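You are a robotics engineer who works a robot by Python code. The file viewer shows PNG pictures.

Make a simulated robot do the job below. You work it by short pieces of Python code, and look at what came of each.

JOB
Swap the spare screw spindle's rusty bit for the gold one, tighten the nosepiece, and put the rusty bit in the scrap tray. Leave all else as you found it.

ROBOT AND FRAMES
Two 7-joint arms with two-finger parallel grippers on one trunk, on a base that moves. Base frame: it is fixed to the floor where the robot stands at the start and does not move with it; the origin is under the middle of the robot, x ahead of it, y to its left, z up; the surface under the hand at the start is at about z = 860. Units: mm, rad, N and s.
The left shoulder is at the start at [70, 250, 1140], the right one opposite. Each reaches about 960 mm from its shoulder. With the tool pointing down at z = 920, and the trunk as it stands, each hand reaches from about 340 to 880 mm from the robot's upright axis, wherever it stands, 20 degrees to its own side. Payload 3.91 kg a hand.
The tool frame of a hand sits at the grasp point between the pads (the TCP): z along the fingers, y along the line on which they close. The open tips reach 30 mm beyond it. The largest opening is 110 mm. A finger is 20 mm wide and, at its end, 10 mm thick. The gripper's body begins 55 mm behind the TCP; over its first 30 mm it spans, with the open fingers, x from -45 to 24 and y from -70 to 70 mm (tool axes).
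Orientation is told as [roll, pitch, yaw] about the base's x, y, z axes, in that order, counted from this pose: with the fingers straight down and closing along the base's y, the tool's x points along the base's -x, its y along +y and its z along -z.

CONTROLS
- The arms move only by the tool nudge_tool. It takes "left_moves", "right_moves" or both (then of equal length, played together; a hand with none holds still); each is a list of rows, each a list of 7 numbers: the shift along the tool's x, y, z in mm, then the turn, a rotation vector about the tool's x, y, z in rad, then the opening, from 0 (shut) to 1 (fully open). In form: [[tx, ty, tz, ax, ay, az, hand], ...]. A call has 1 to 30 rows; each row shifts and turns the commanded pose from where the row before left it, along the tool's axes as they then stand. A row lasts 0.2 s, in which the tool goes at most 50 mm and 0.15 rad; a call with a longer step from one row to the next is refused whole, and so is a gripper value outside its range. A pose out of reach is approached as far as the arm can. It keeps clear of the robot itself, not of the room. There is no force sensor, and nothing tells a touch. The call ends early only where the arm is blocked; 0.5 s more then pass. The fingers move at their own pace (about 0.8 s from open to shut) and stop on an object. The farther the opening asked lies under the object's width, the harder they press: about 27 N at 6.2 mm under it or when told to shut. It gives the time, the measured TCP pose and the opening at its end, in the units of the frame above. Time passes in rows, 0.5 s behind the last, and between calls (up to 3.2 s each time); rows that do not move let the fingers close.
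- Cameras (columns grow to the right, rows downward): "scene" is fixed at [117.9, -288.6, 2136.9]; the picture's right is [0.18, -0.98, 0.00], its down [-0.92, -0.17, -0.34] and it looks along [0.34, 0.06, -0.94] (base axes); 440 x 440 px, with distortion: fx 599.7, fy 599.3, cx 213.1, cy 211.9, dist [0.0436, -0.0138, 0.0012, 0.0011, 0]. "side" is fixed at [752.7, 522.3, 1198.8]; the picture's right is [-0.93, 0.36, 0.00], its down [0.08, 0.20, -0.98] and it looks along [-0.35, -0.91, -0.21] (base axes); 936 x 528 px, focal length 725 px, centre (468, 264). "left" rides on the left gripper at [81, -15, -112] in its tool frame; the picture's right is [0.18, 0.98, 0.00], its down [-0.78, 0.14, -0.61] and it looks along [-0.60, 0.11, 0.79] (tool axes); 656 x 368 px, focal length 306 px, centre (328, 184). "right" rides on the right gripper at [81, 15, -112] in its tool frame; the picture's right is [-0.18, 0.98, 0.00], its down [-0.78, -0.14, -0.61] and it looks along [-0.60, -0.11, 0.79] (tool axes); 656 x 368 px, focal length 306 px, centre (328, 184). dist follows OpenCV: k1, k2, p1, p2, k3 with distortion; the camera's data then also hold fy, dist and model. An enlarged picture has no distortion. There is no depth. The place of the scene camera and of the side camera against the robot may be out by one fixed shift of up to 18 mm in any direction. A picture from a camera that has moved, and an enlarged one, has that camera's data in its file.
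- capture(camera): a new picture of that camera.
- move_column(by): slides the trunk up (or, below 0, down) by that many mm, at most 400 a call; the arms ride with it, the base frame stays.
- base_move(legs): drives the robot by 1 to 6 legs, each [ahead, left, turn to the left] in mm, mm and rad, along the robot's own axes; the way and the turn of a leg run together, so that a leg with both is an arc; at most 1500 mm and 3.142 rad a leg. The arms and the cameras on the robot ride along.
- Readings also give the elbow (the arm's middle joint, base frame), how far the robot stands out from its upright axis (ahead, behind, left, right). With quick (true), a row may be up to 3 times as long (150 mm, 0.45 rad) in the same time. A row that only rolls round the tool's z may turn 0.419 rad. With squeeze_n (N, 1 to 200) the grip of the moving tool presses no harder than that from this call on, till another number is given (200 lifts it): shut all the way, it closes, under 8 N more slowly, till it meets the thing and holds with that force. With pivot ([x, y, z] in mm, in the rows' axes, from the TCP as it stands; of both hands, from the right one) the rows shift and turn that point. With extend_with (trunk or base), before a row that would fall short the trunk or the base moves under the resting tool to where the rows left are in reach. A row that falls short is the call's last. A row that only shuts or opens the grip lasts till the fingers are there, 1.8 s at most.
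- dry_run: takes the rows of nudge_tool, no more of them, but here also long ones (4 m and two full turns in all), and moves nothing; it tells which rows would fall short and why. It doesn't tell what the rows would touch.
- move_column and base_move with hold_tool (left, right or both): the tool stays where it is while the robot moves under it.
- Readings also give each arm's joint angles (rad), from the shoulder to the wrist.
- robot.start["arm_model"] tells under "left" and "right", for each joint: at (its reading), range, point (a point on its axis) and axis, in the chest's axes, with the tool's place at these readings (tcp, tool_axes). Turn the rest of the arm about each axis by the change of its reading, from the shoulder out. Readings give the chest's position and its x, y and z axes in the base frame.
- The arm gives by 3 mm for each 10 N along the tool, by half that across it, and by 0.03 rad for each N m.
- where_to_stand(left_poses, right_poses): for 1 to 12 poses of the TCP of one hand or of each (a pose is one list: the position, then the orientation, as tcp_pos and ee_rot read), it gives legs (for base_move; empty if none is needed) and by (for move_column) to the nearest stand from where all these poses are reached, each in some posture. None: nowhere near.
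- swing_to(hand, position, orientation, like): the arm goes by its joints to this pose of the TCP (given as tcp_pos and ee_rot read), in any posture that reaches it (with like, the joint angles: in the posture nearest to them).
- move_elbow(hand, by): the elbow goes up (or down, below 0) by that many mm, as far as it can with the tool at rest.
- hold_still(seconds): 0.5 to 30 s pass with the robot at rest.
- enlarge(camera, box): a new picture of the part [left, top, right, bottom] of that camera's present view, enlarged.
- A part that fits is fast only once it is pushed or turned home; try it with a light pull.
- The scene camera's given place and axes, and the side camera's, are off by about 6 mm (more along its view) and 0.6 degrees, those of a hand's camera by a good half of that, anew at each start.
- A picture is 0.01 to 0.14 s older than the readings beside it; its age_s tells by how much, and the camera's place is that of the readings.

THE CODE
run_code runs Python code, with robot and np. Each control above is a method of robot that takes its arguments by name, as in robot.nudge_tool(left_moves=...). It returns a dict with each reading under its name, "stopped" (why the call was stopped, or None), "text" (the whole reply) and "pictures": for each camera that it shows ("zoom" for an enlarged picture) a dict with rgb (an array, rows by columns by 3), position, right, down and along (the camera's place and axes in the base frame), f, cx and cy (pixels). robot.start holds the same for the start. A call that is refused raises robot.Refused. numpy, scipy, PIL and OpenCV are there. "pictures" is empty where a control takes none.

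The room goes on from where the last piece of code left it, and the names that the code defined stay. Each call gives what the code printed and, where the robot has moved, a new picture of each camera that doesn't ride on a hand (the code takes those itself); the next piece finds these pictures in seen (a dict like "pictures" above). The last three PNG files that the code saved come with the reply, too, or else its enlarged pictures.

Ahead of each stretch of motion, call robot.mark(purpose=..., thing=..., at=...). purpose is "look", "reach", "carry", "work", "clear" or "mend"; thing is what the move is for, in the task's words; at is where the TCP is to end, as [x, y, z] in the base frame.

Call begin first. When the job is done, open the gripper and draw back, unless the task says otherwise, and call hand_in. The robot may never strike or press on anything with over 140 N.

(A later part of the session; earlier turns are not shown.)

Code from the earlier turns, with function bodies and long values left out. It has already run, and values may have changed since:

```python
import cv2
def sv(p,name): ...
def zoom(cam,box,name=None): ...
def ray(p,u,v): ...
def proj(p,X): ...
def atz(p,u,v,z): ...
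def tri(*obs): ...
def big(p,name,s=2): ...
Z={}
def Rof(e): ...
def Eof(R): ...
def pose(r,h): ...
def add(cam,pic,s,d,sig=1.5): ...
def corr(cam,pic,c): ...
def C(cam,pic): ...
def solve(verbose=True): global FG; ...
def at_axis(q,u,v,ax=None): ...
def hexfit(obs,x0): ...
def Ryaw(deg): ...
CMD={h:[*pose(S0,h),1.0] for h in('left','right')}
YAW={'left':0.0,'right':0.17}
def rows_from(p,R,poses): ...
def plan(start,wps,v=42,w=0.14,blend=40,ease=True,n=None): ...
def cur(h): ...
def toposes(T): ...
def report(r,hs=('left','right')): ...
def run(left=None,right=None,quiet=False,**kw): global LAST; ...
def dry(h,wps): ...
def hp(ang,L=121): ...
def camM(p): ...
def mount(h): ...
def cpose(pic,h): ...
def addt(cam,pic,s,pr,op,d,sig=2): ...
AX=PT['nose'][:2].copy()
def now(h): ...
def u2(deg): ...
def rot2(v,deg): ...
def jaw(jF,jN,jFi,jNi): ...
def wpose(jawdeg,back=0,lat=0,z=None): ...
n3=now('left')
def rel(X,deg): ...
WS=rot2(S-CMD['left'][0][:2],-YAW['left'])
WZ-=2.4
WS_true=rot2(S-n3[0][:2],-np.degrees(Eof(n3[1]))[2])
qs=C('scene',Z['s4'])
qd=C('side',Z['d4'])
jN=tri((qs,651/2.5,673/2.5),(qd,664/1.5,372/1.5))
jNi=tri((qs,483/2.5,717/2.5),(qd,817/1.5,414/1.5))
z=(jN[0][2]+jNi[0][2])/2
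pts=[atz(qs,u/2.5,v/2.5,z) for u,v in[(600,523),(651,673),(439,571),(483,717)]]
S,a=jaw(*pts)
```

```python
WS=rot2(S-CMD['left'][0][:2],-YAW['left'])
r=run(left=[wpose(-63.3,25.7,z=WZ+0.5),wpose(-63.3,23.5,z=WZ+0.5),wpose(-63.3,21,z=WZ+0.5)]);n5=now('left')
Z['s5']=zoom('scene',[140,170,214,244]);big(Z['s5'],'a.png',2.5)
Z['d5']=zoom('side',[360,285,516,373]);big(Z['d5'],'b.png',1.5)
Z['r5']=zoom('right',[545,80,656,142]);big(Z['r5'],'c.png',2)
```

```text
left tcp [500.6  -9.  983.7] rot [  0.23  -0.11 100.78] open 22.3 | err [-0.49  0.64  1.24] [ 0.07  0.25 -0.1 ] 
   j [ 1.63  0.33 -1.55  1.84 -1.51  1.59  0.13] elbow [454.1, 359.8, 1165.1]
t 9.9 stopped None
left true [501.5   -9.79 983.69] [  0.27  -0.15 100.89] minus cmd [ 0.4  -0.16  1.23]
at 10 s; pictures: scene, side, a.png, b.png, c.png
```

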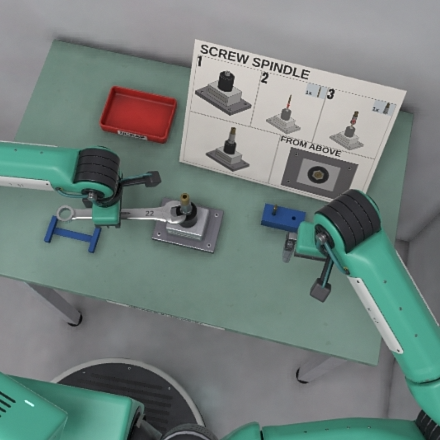

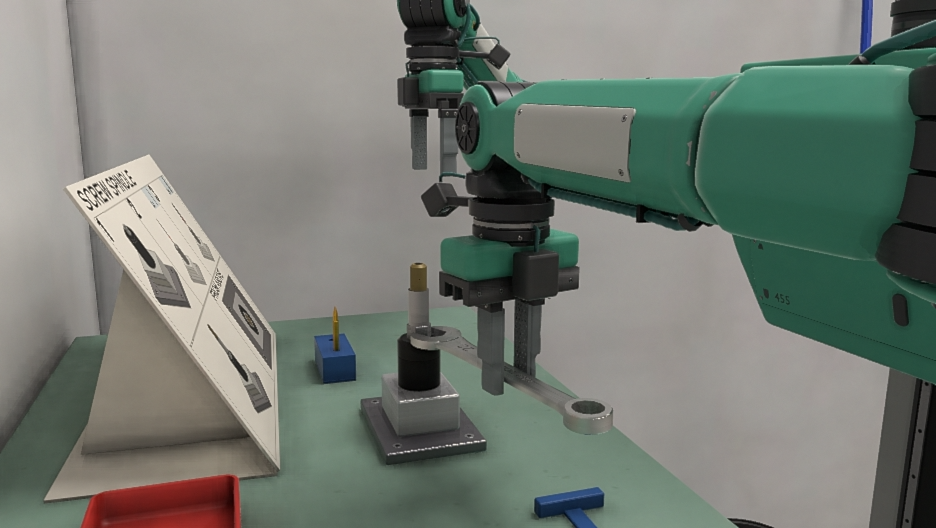

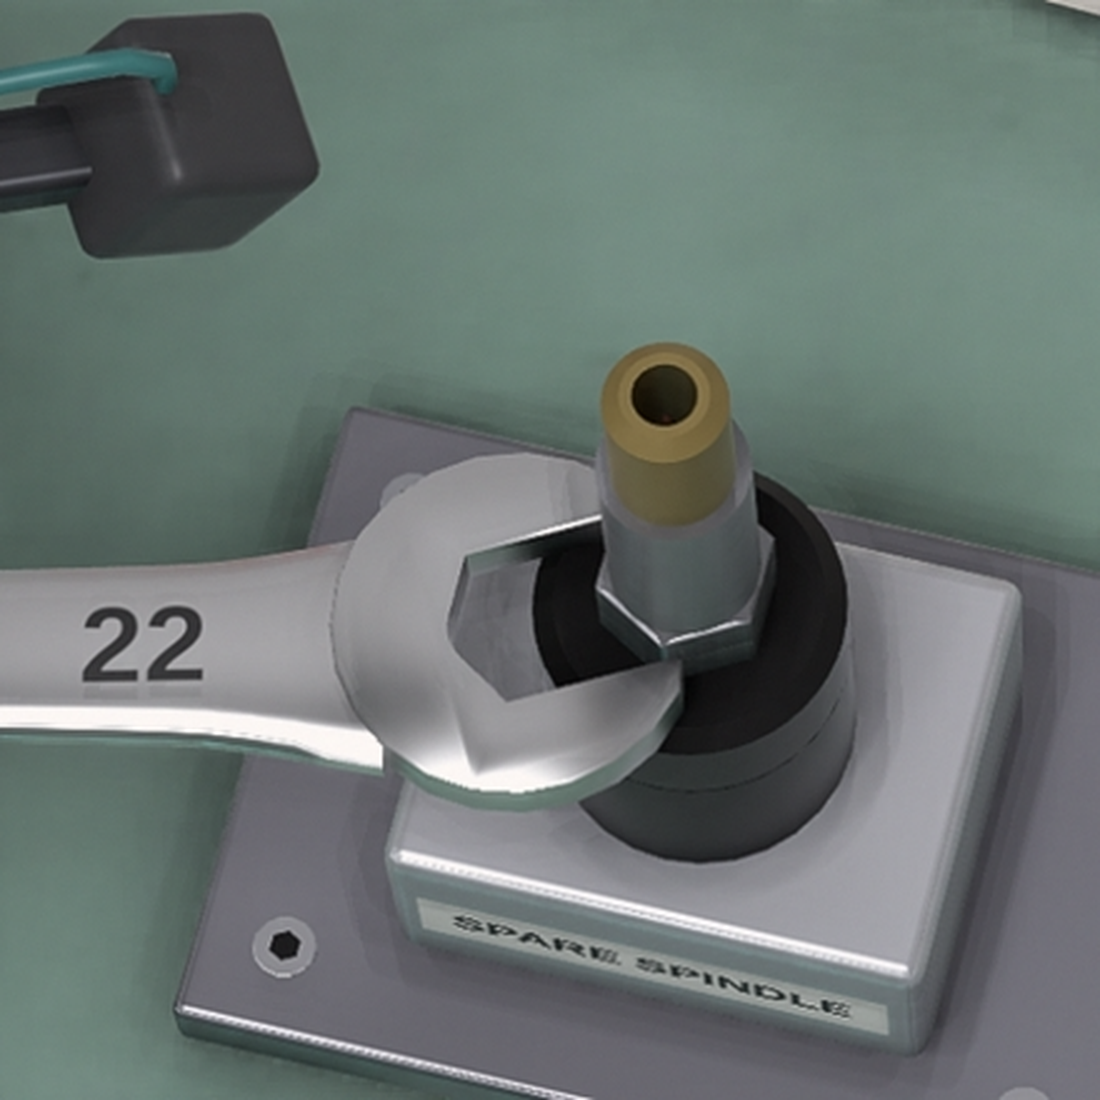

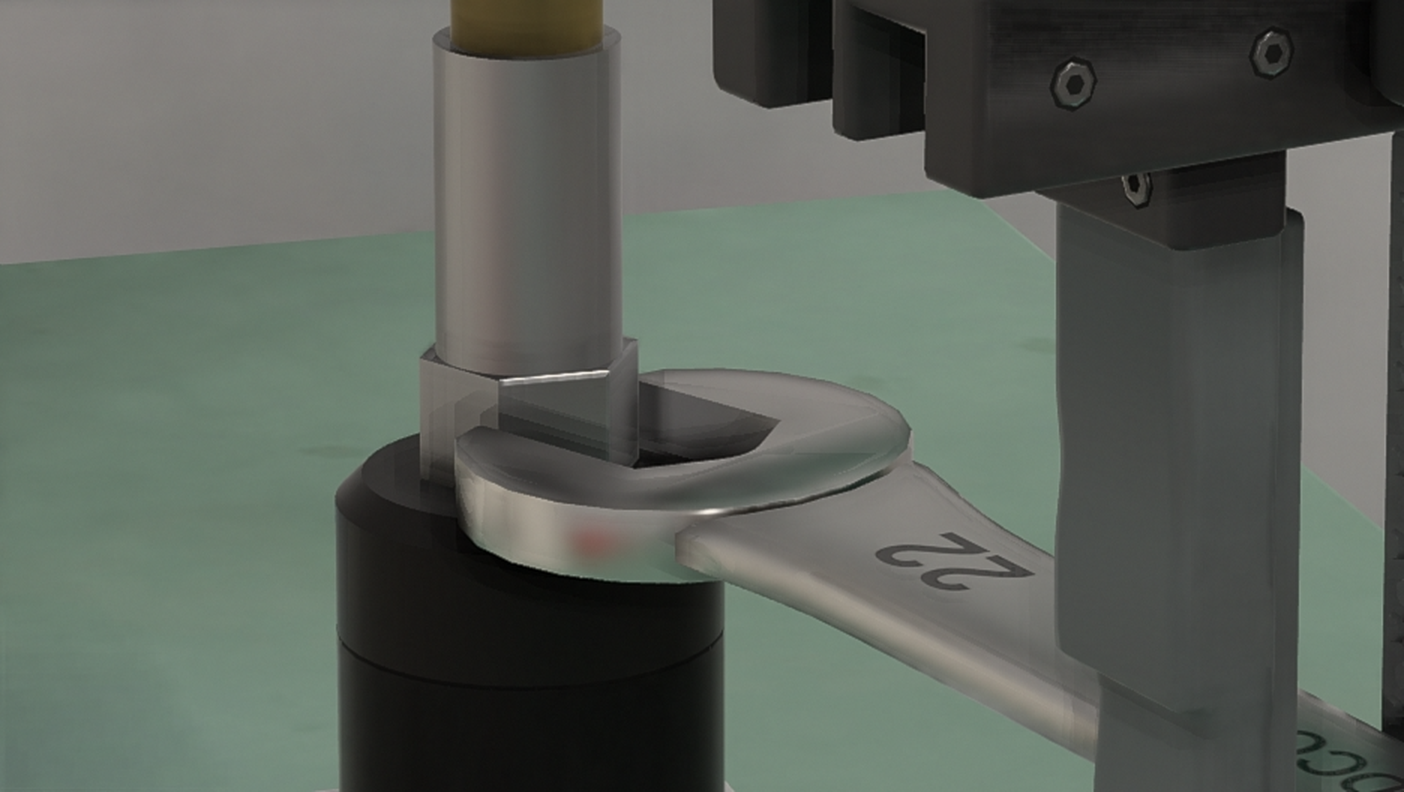

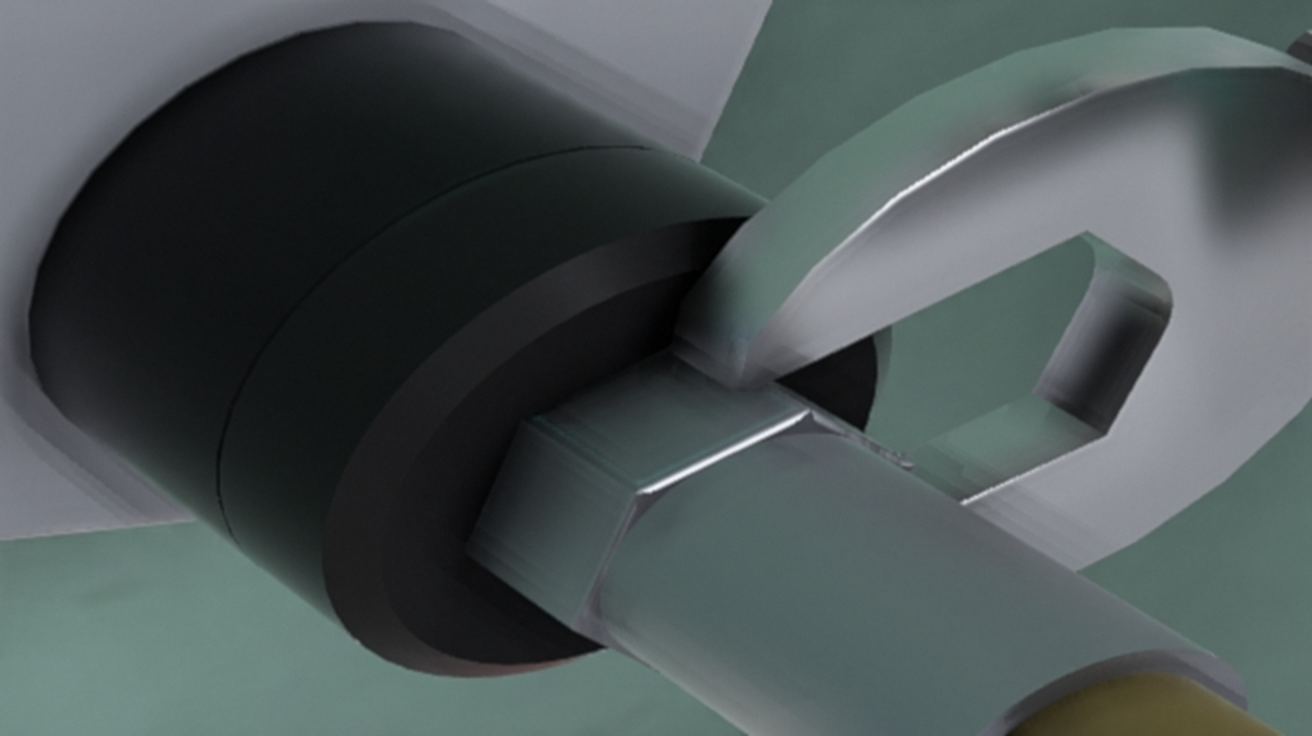

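```python
WZ+=2.0
r=run(left=plan(cur('left'),[wpose(-63.3,1.3)],v=8));n6=now('left')
Z['s6']=zoom('scene',[140,170,214,244]);big(Z['s6'],'a.png',2)
print(Z['s6']['f'])
def defl(n):
    e=n[0]-CMD['left'][0];h=YAW['left']
    print('tangential',e[:2]@u2(h+90),'radial',e[:2]@u2(h),'z',e[2],'yaw err',np.degrees(Eof(n[1]))[2]-h)
defl(n6)
if not r['stopped'] and np.linalg.norm((n6[0]-CMD['left'][0])[:2])<2.5:
    robot.mark(purpose='work',thing='loosen the nosepiece with the wrench',at=wpose(-23.3,1.3)[:3])
    r=run(left=[wpose(-63.3+d,1.3) for d in(1.5,4,6.5,9,11,12)]);n7=now('left');defl(n7)
    Z['s7']=zoom('scene',[140,170,214,244]);big(Z['s7'],'b.png',2)
    Z['d7']=zoom('side',[360,285,516,373]);big(Z['d7'],'c.png',1.5)
```

```text
left tcp [510.3 -26.4 984.7] rot [  0.23  -0.11 100.9 ] open 22.3 | err [0.36 0.83 0.74] [0.07 0.25 0.02] 
   j [ 1.63  0.28 -1.55  1.78 -1.51  1.6   0.12] elbow [458.8, 343.8, 1165.2]
t 11.0 stopped None
left true [508.89 -26.21 983.56] [  0.17  -0.15 100.96] minus cmd [-1.05  1.03 -0.41]
3564.6
tangential 0.8413543640503759 radial 1.2074028985269125 z -0.4052755717832497 yaw err 0.08520946489520043
left tcp [486.2 -34.1 984.7] rot [ -0.4   -0.06 112.64] open 22.0 | err [1.23 1.52 0.74] [ 0.21 -0.35 -0.24] 
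   j [ 1.64  0.27 -1.55  1.84 -1.51  1.59  0.4 ] elbow [458.6, 335.2, 1168.3]
t 12.6 stopped None
left true [485.42 -34.34 986.03] [ -0.35  -0.01 112.78] minus cmd [0.45 1.28 2.07]
tangential -0.9115287305323205 radial 1.0035265044090513 z 2.06595335085467 yaw err -0.09450628024229957
at 13 s; pictures: scene, side, a.png, b.png, c.png
```

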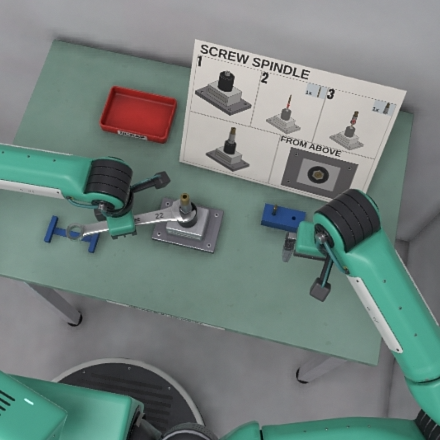

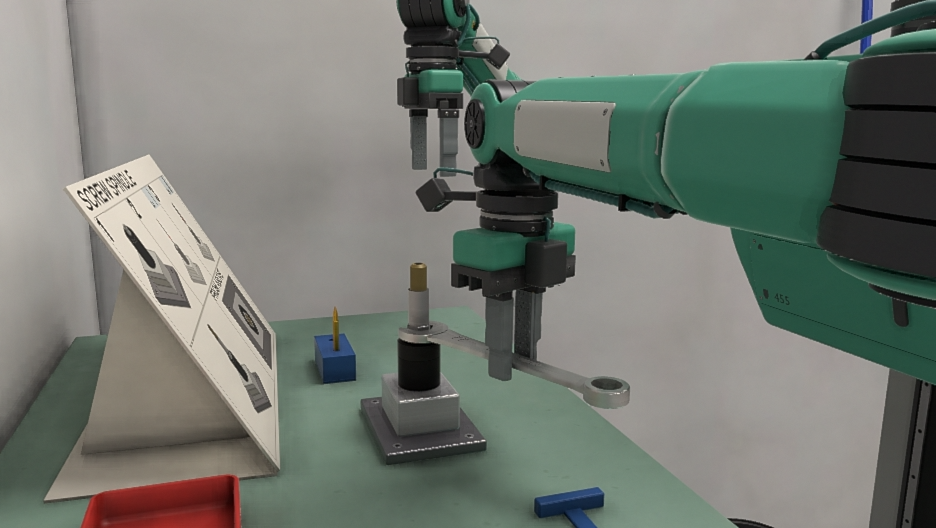

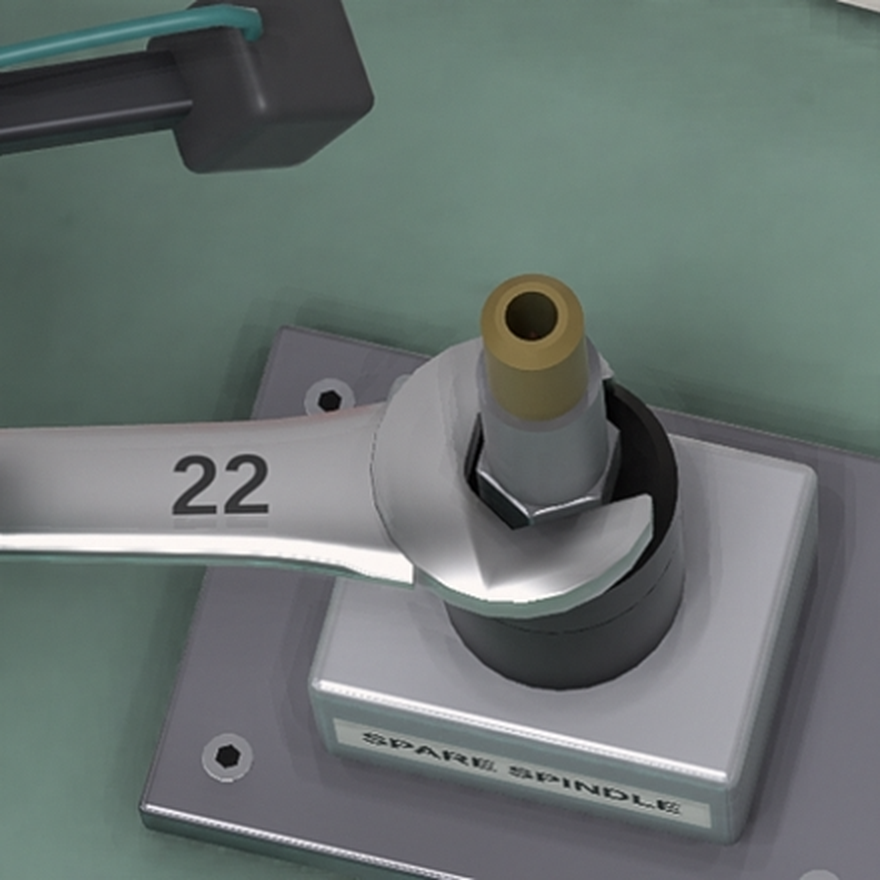

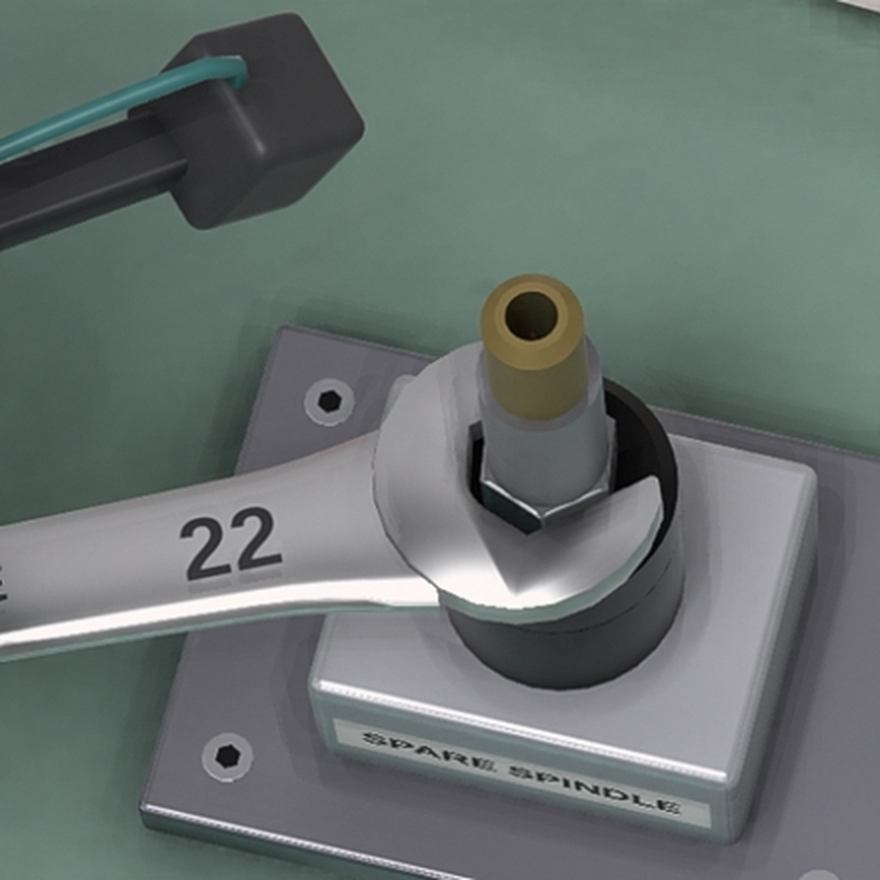

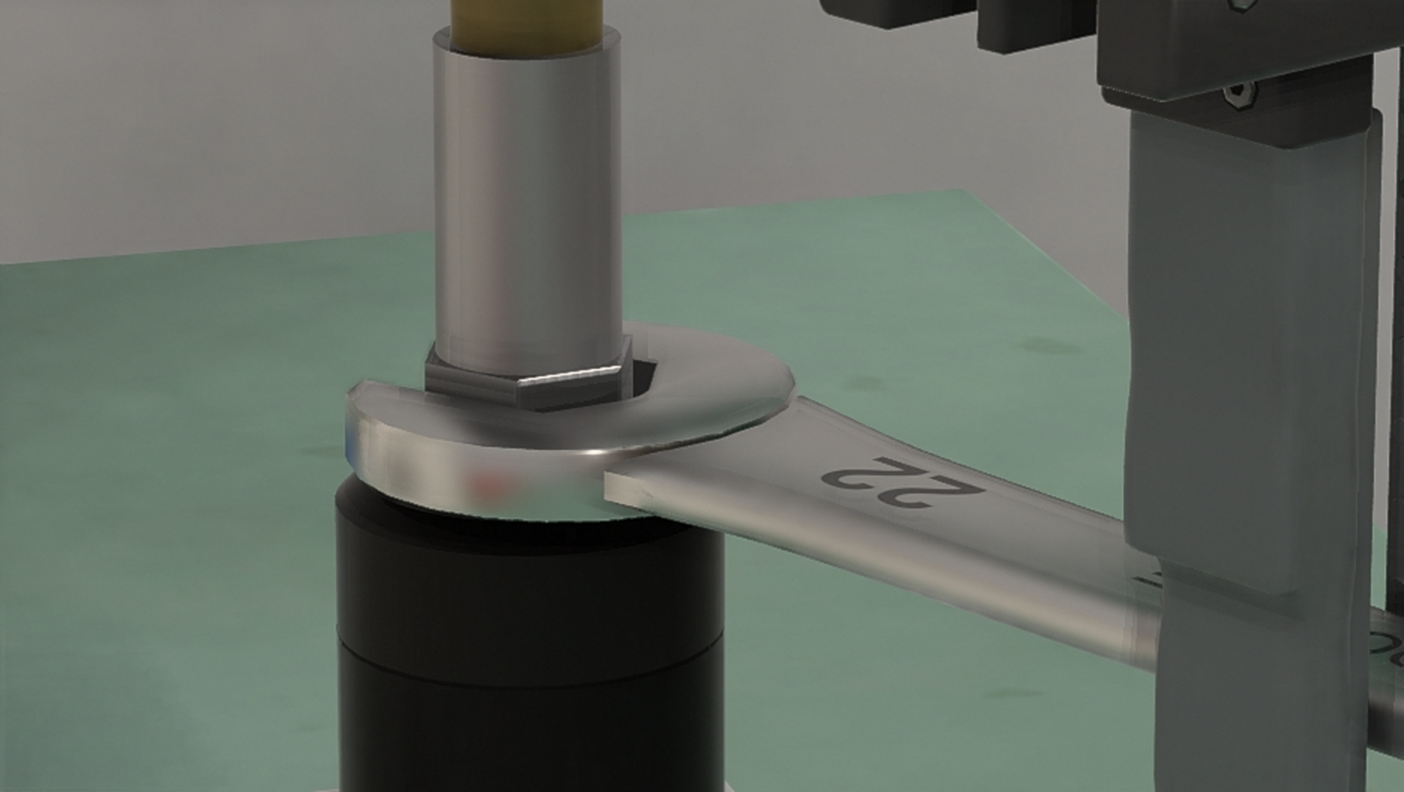

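```python
ds=[14,18,23,28,33,38,43,47,49.3,50]
robot.mark(purpose='work',thing='loosen the nosepiece with the wrench',at=wpose(-13.3,1.3)[:3])
r=run(left=[wpose(-63.3+d,1.3) for d in ds]);n8=now('left');defl(n8)
Z['s8']=zoom('scene',[140,170,214,244]);big(Z['s8'],'b.png',2.5)
Z['d8']=zoom('side',[360,285,516,373]);big(Z['d8'],'c.png',1.5)
```

```text
left tcp [423.6 -90.5 985.4] rot [ -0.23   0.11 150.63] open 22.6 | err [-1.93  1.67  1.44] [ 0.14 -0.21 -0.25] 
   j [ 1.66  0.12 -1.57  1.88 -1.49  1.56  1.24] elbow [466.2, 278.1, 1178.3]
t 14.9 stopped None
left true [422.89 -90.18 985.2 ] [ -0.23  -0.04 150.67] minus cmd [-2.64  1.98  1.23]
tangential -0.44674538065171066 radial 3.274224933966406 z 1.2333452895638857 yaw err -0.20665228774427646
at 15 s; pictures: scene, side, b.png, c.png
```

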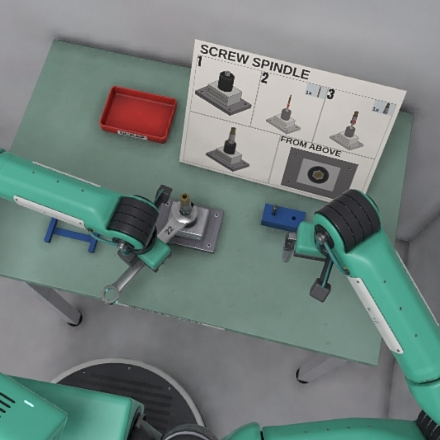

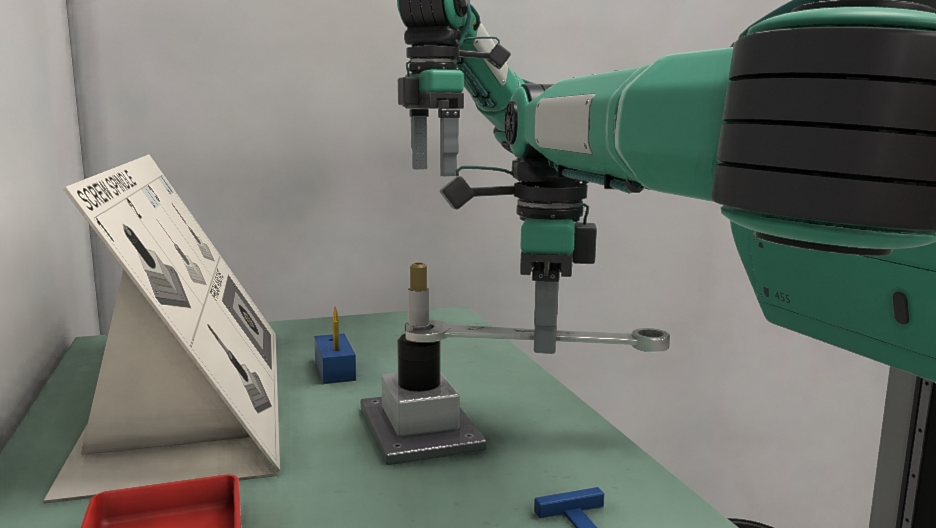

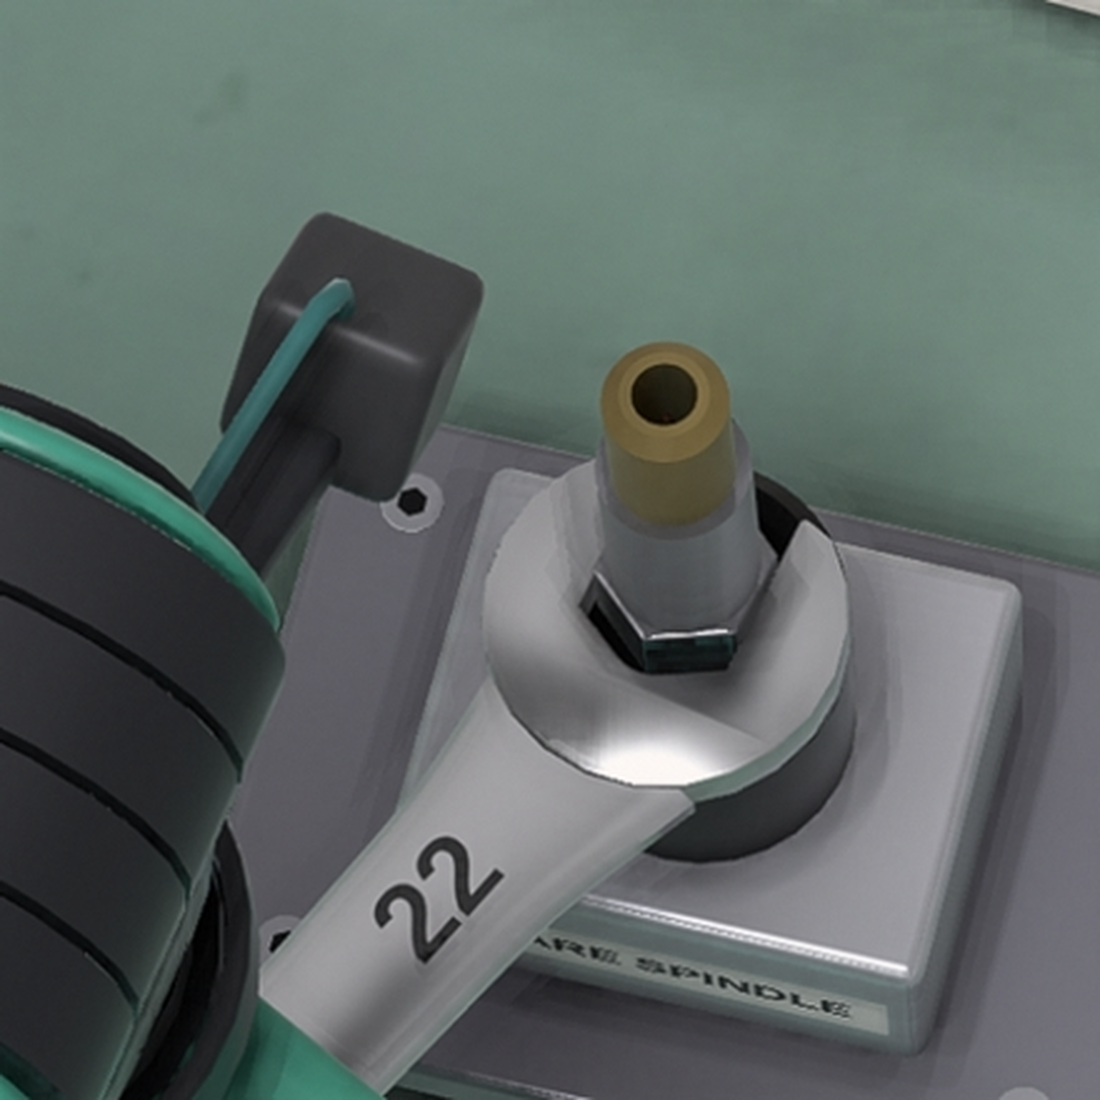

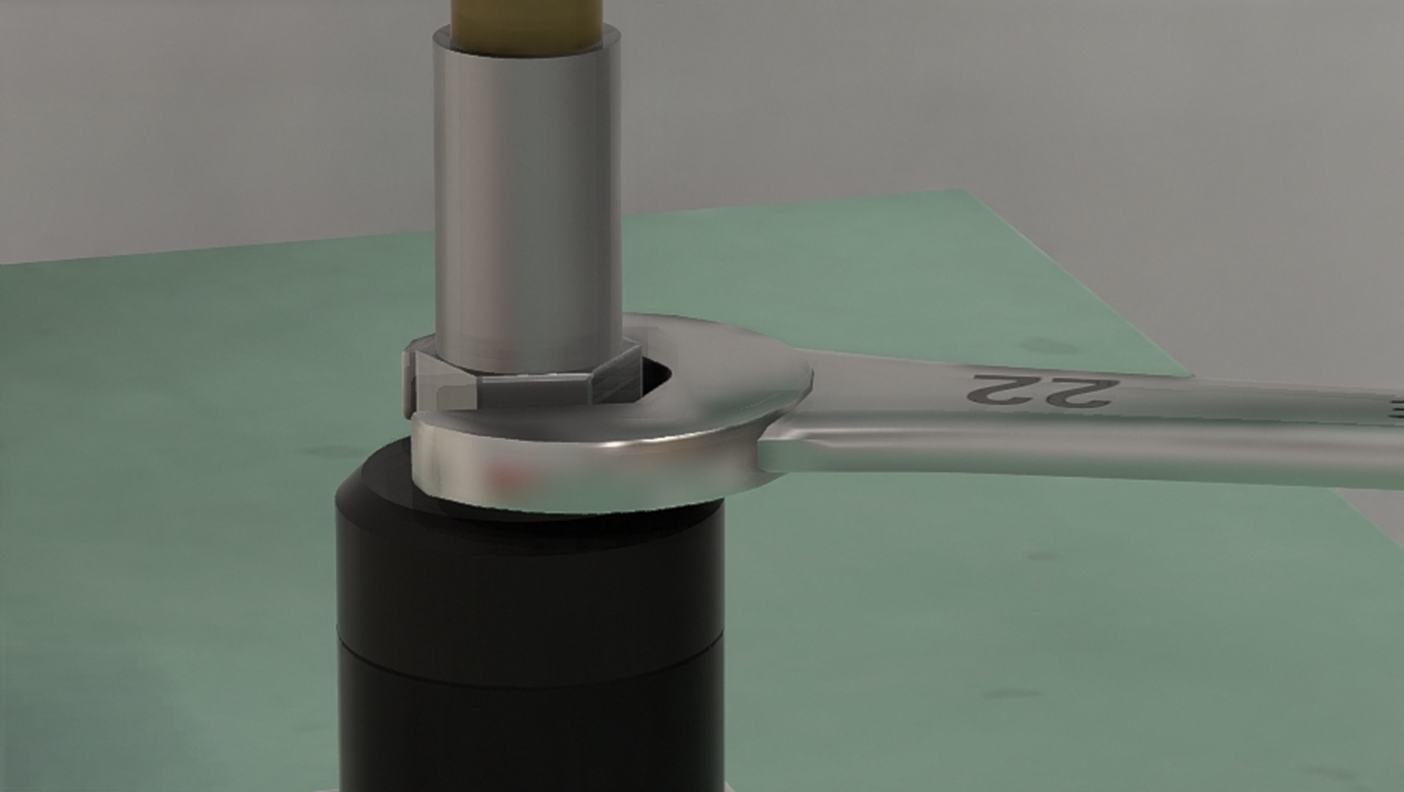

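```python
def shift(a,b,box):
    x0,y0,x1,y1=box
    A=cv2.cvtColor(a['rgb'],cv2.COLOR_RGB2GRAY).astype(np.float32);B=cv2.cvtColor(b['rgb'],cv2.COLOR_RGB2GRAY).astype(np.float32)
    t=A[y0:y1,x0:x1];m=cv2.matchTemplate(B,t,cv2.TM_CCOEFF_NORMED);_,mx,_,(x,y)=cv2.minMaxLoc(m)
    def sub(l,c,r): return 0.5*(l-r)/(l-2*c+r)
    dx=sub(m[y,x-1],m[y,x],m[y,x+1]) if 0<x<m.shape[1]-1 else 0
    dy=sub(m[y-1,x],m[y,x],m[y+1,x]) if 0<y<m.shape[0]-1 else 0
    return x+dx-x0,y+dy-y0,mx
Z['d_top8']=zoom('side',[345,255,495,355])
s=shift(Z['d_top'],Z['d_top8'],(400,25,520,200));print(s, 'mm',-s[1]/(Z['d_top']['f']/722)/0.97)
q=C('scene',Z['s8'])
for u,v in[(597,570),(643,637),(735,631)]:
    X=atz(q,u/2.5,v/2.5,974);d=X[:2]-AX;print(np.degrees(np.arctan2(d[1],d[0])),np.linalg.norm(d))
for y0,y1 in[(-270,60),(-280,70),(-290,80)]:
    dry('right',[[480,-300,1110,-90,.45],[*AX,1080,-180,.45],[*AX,1008,y0,.45],[*AX,1008,-100,.45],[*AX,1008,y1,.45]])
```

```text
(np.float32(0.12173462), np.float32(-1.0572662), 0.9775685667991638) mm 0.20548198
106.2197437912139 12.122746258602
163.57726606285516 12.392089755039743
-135.15115901124753 12.382336212710904
right hand would fall short: row 5 (row 5: the arm would meet the other arm; short by 0.0 mm and 1.745 rad; another posture of the arm reaches the last pose; with extend_with the robot looks for a place from which the rows are in reach)
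right hand would fall short: row 5 (row 5: the arm would meet the other arm; short by 1.0 mm and 1.937 rad; another posture of the arm reaches the last pose; with extend_with the robot looks for a place from which the rows are in reach)
right hand would fall short: row 4, 5 (row 4: joint 3, 7 at its end (1 is at the shoulder); short by 2.0 mm and 2.723 rad; another posture of the arm reaches the last pose; with extend_with the robot looks for a place from which the rows are in reach)
at 15 s; pictures: scene, side, 087_zoom.png
```

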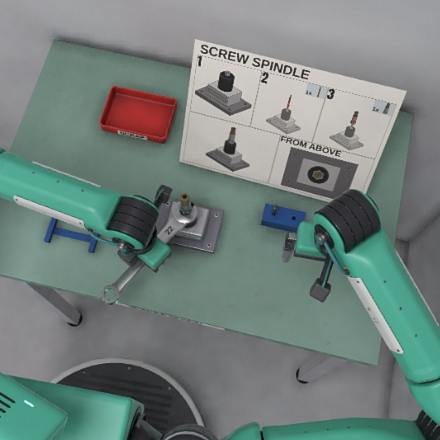

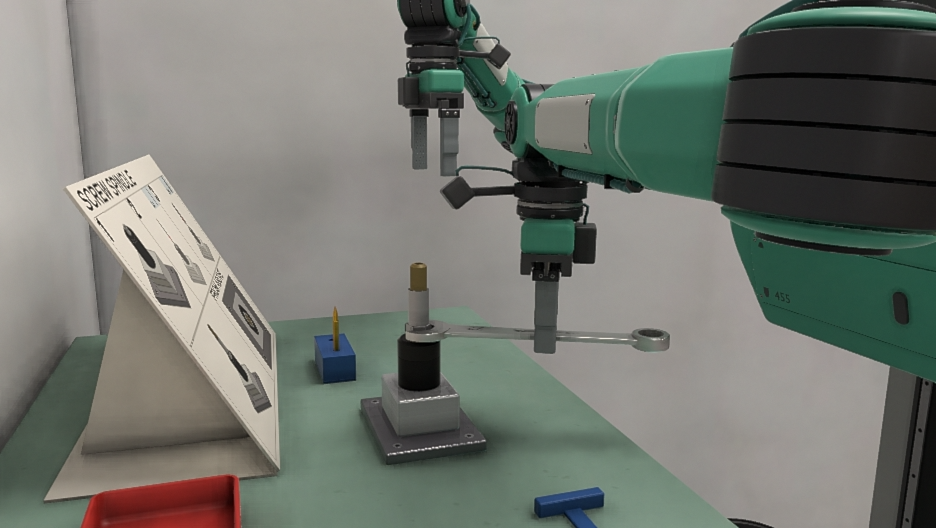

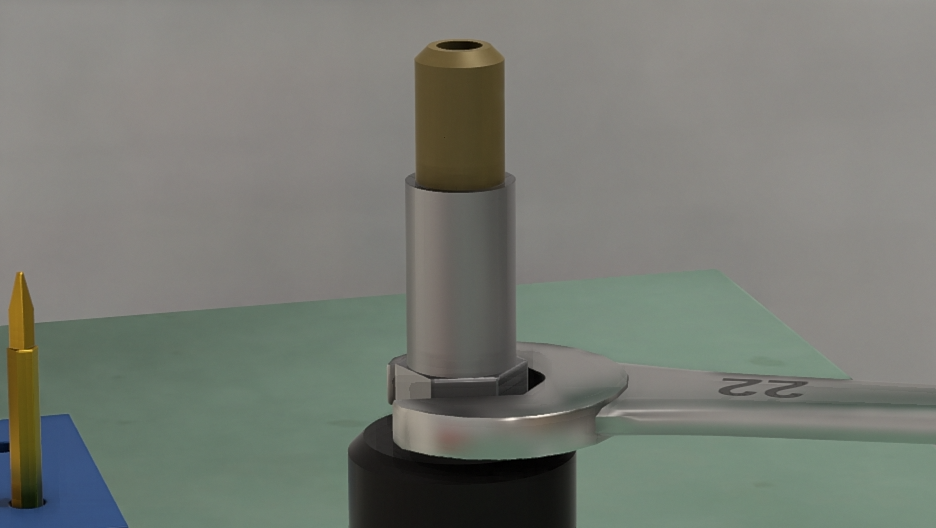

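```python
PARK=[440,125,WZ,100,0]
robot.mark(purpose='clear',thing='wrench off the nosepiece',at=PARK[:3])
a1=wpose(-13.3,60)
TL=plan(cur('left'),[a1,[400,20,WZ,125,0],PARK],v=30,blend=25)
print(np.round(TL,1))
r=run(left=TL)
OFFR=np.array([0.6,-1.5,0.8])
RX=AX-OFFR[:2]
robot.mark(purpose='reach',thing='nosepiece',at=[*AX,1008])
TR=plan(cur('right'),[[*RX,1100,-235,.4],[*RX,1074,-270,.4]],v=40,w=0.4,blend=20)
print(len(TR),np.abs(np.diff(TR[:,3])).max())
r=run(right=TR,quick=True);m1=now('right')
Z['d9']=zoom('side',[340,215,496,303]);big(Z['d9'],'a.png',1.5)
Z['r9']=m1[2];big(Z['r9'],'b.png',2)
```

```text
[[414.4 -89.5 984.  150.9   0. ]
 [389.4 -83.5 984.  150.8   0. ]
 [373.4 -63.7 984.  146.9   0. ]
 [381.9 -36.4 984.  139.8   0. ]
 [390.7  -9.2 984.  132.6   0. ]
 [399.6  18.  984.  125.6   0. ]
 [409.5  44.8 984.  119.1   0. ]
 [419.6  71.6 984.  112.7   0. ]
 [429.8  98.3 984.  106.4   0. ]
 [437.5 118.3 984.  101.6   0. ]
 [440.  125.  984.  100.    0. ]]
left tcp [439.8 124.9 985.4] rot [ 0.29 -0.06 99.75] open 22.6 | err [-0.2  -0.1   1.44] [ 0.01  0.29 -0.25] 
   j [ 1.62  0.7  -1.52  2.19 -1.49  1.61  0.09] elbow [385.7, 494.6, 1162.3]
t 17.5 stopped None
14 21.965040650956354
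right tcp [ 536.8 -148.5 1074.5] rot [ 0.11 -0.06 89.78] open 43.6 | err [0.04 0.21 0.5 ] [ 0.06  0.11 -0.22] 
   j [ 1.9   0.68 -1.65  1.87 -1.29  1.62  2.77] elbow [377.9, -483.2, 1246.4]
t 21.4 stopped None
right true [ 536.91 -150.08 1075.54] [ 0.14  0.01 89.8 ] minus cmd [ 0.15 -1.37  1.54]
at 21 s; pictures: scene, side, a.png, b.png
```

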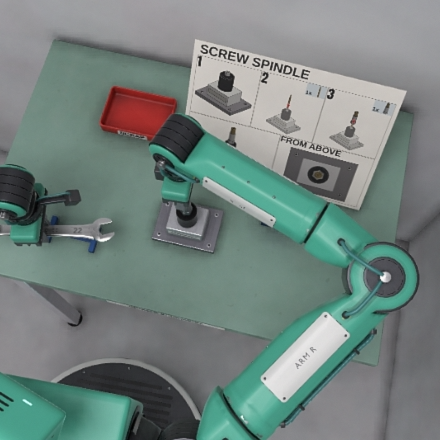

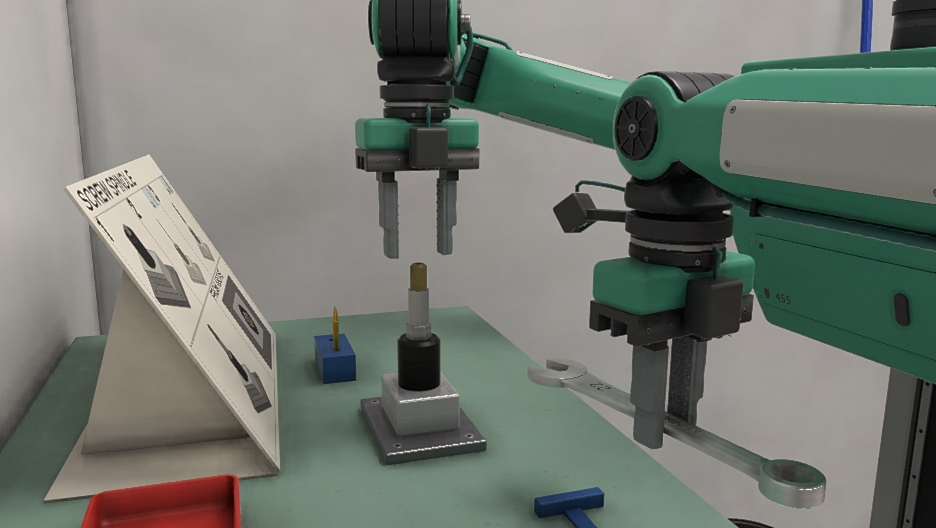

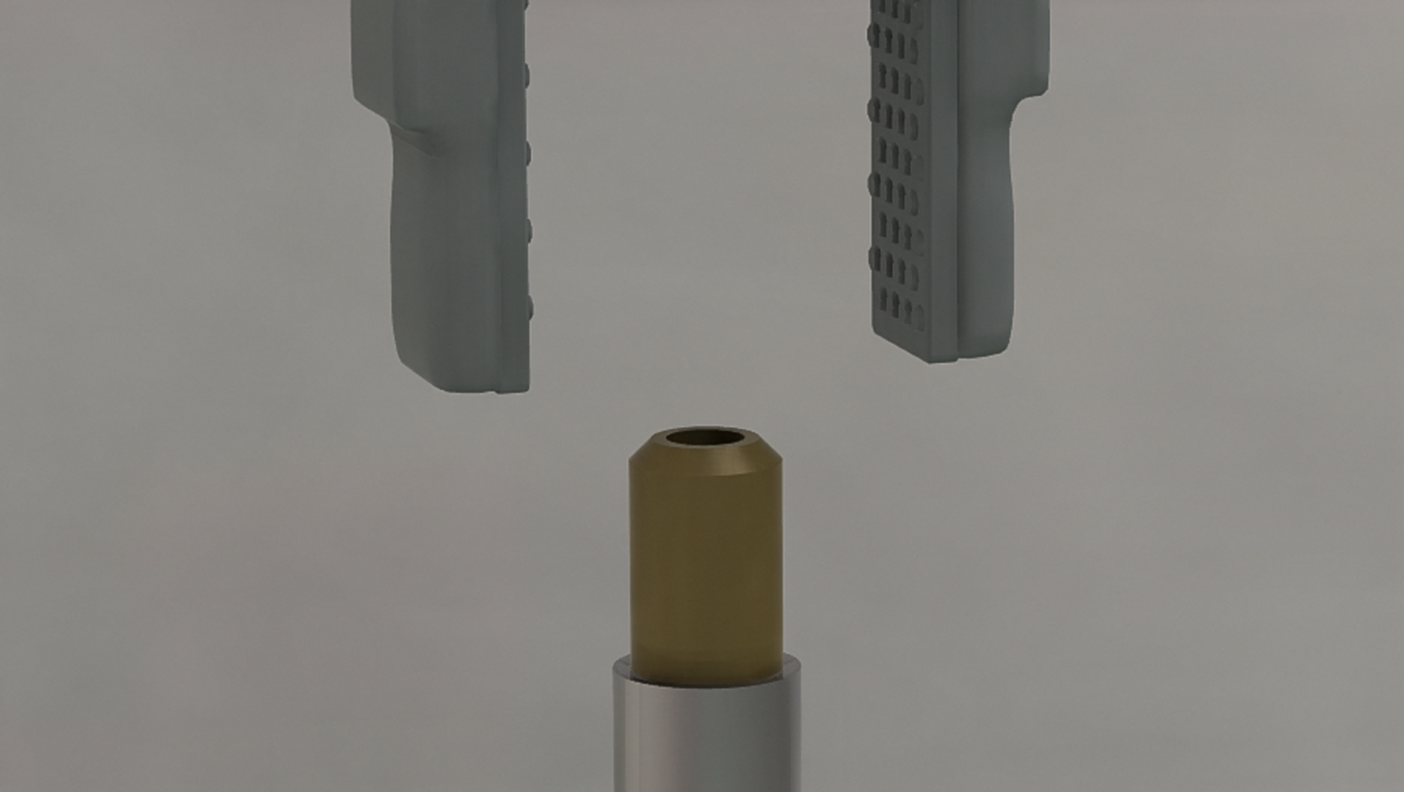

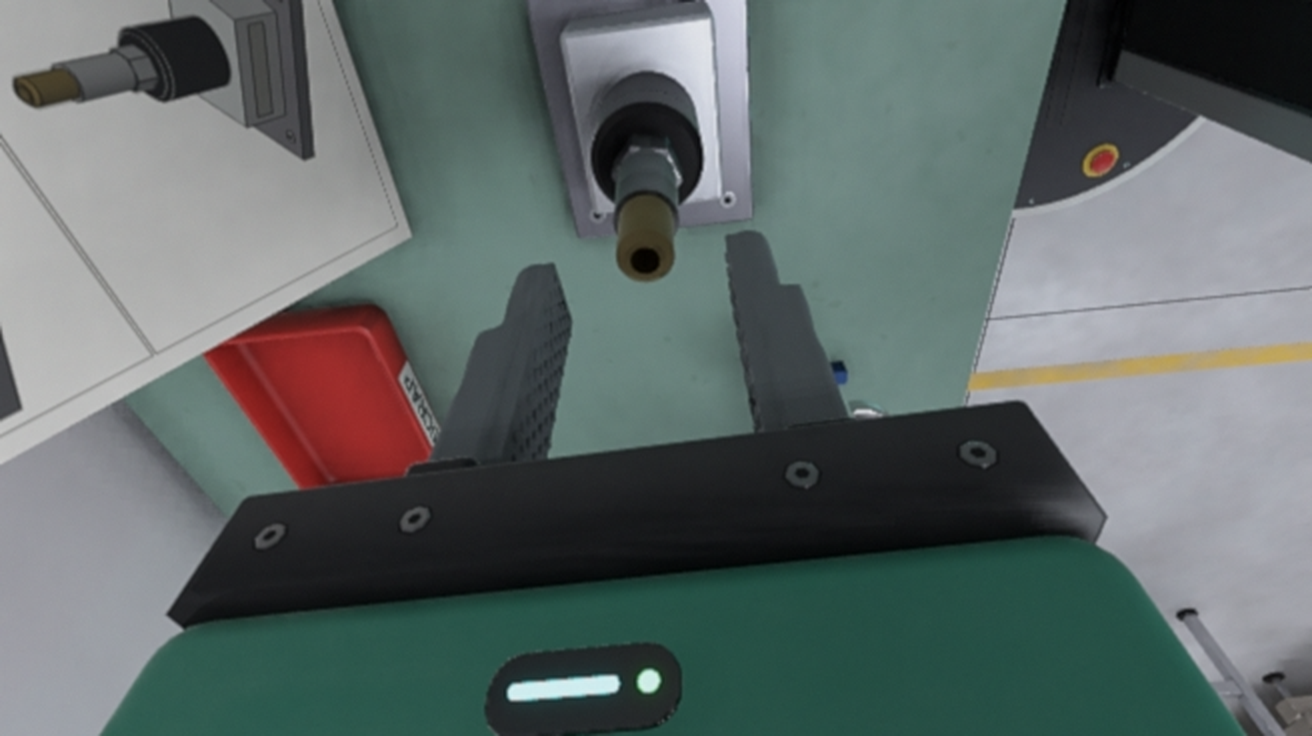

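```python
Z['r9a']=zoom('right',[255,85,395,175]);big(Z['r9a'],'a.png',2)
Z['r9b']=zoom('right',[60,70,260,190]);big(Z['r9b'],'b.png',2)
Z['s9']=zoom('scene',[140,170,214,244]);big(Z['s9'],'c.png',2.5)
```

```text
at 21 s; pictures: a.png, b.png, c.png
```

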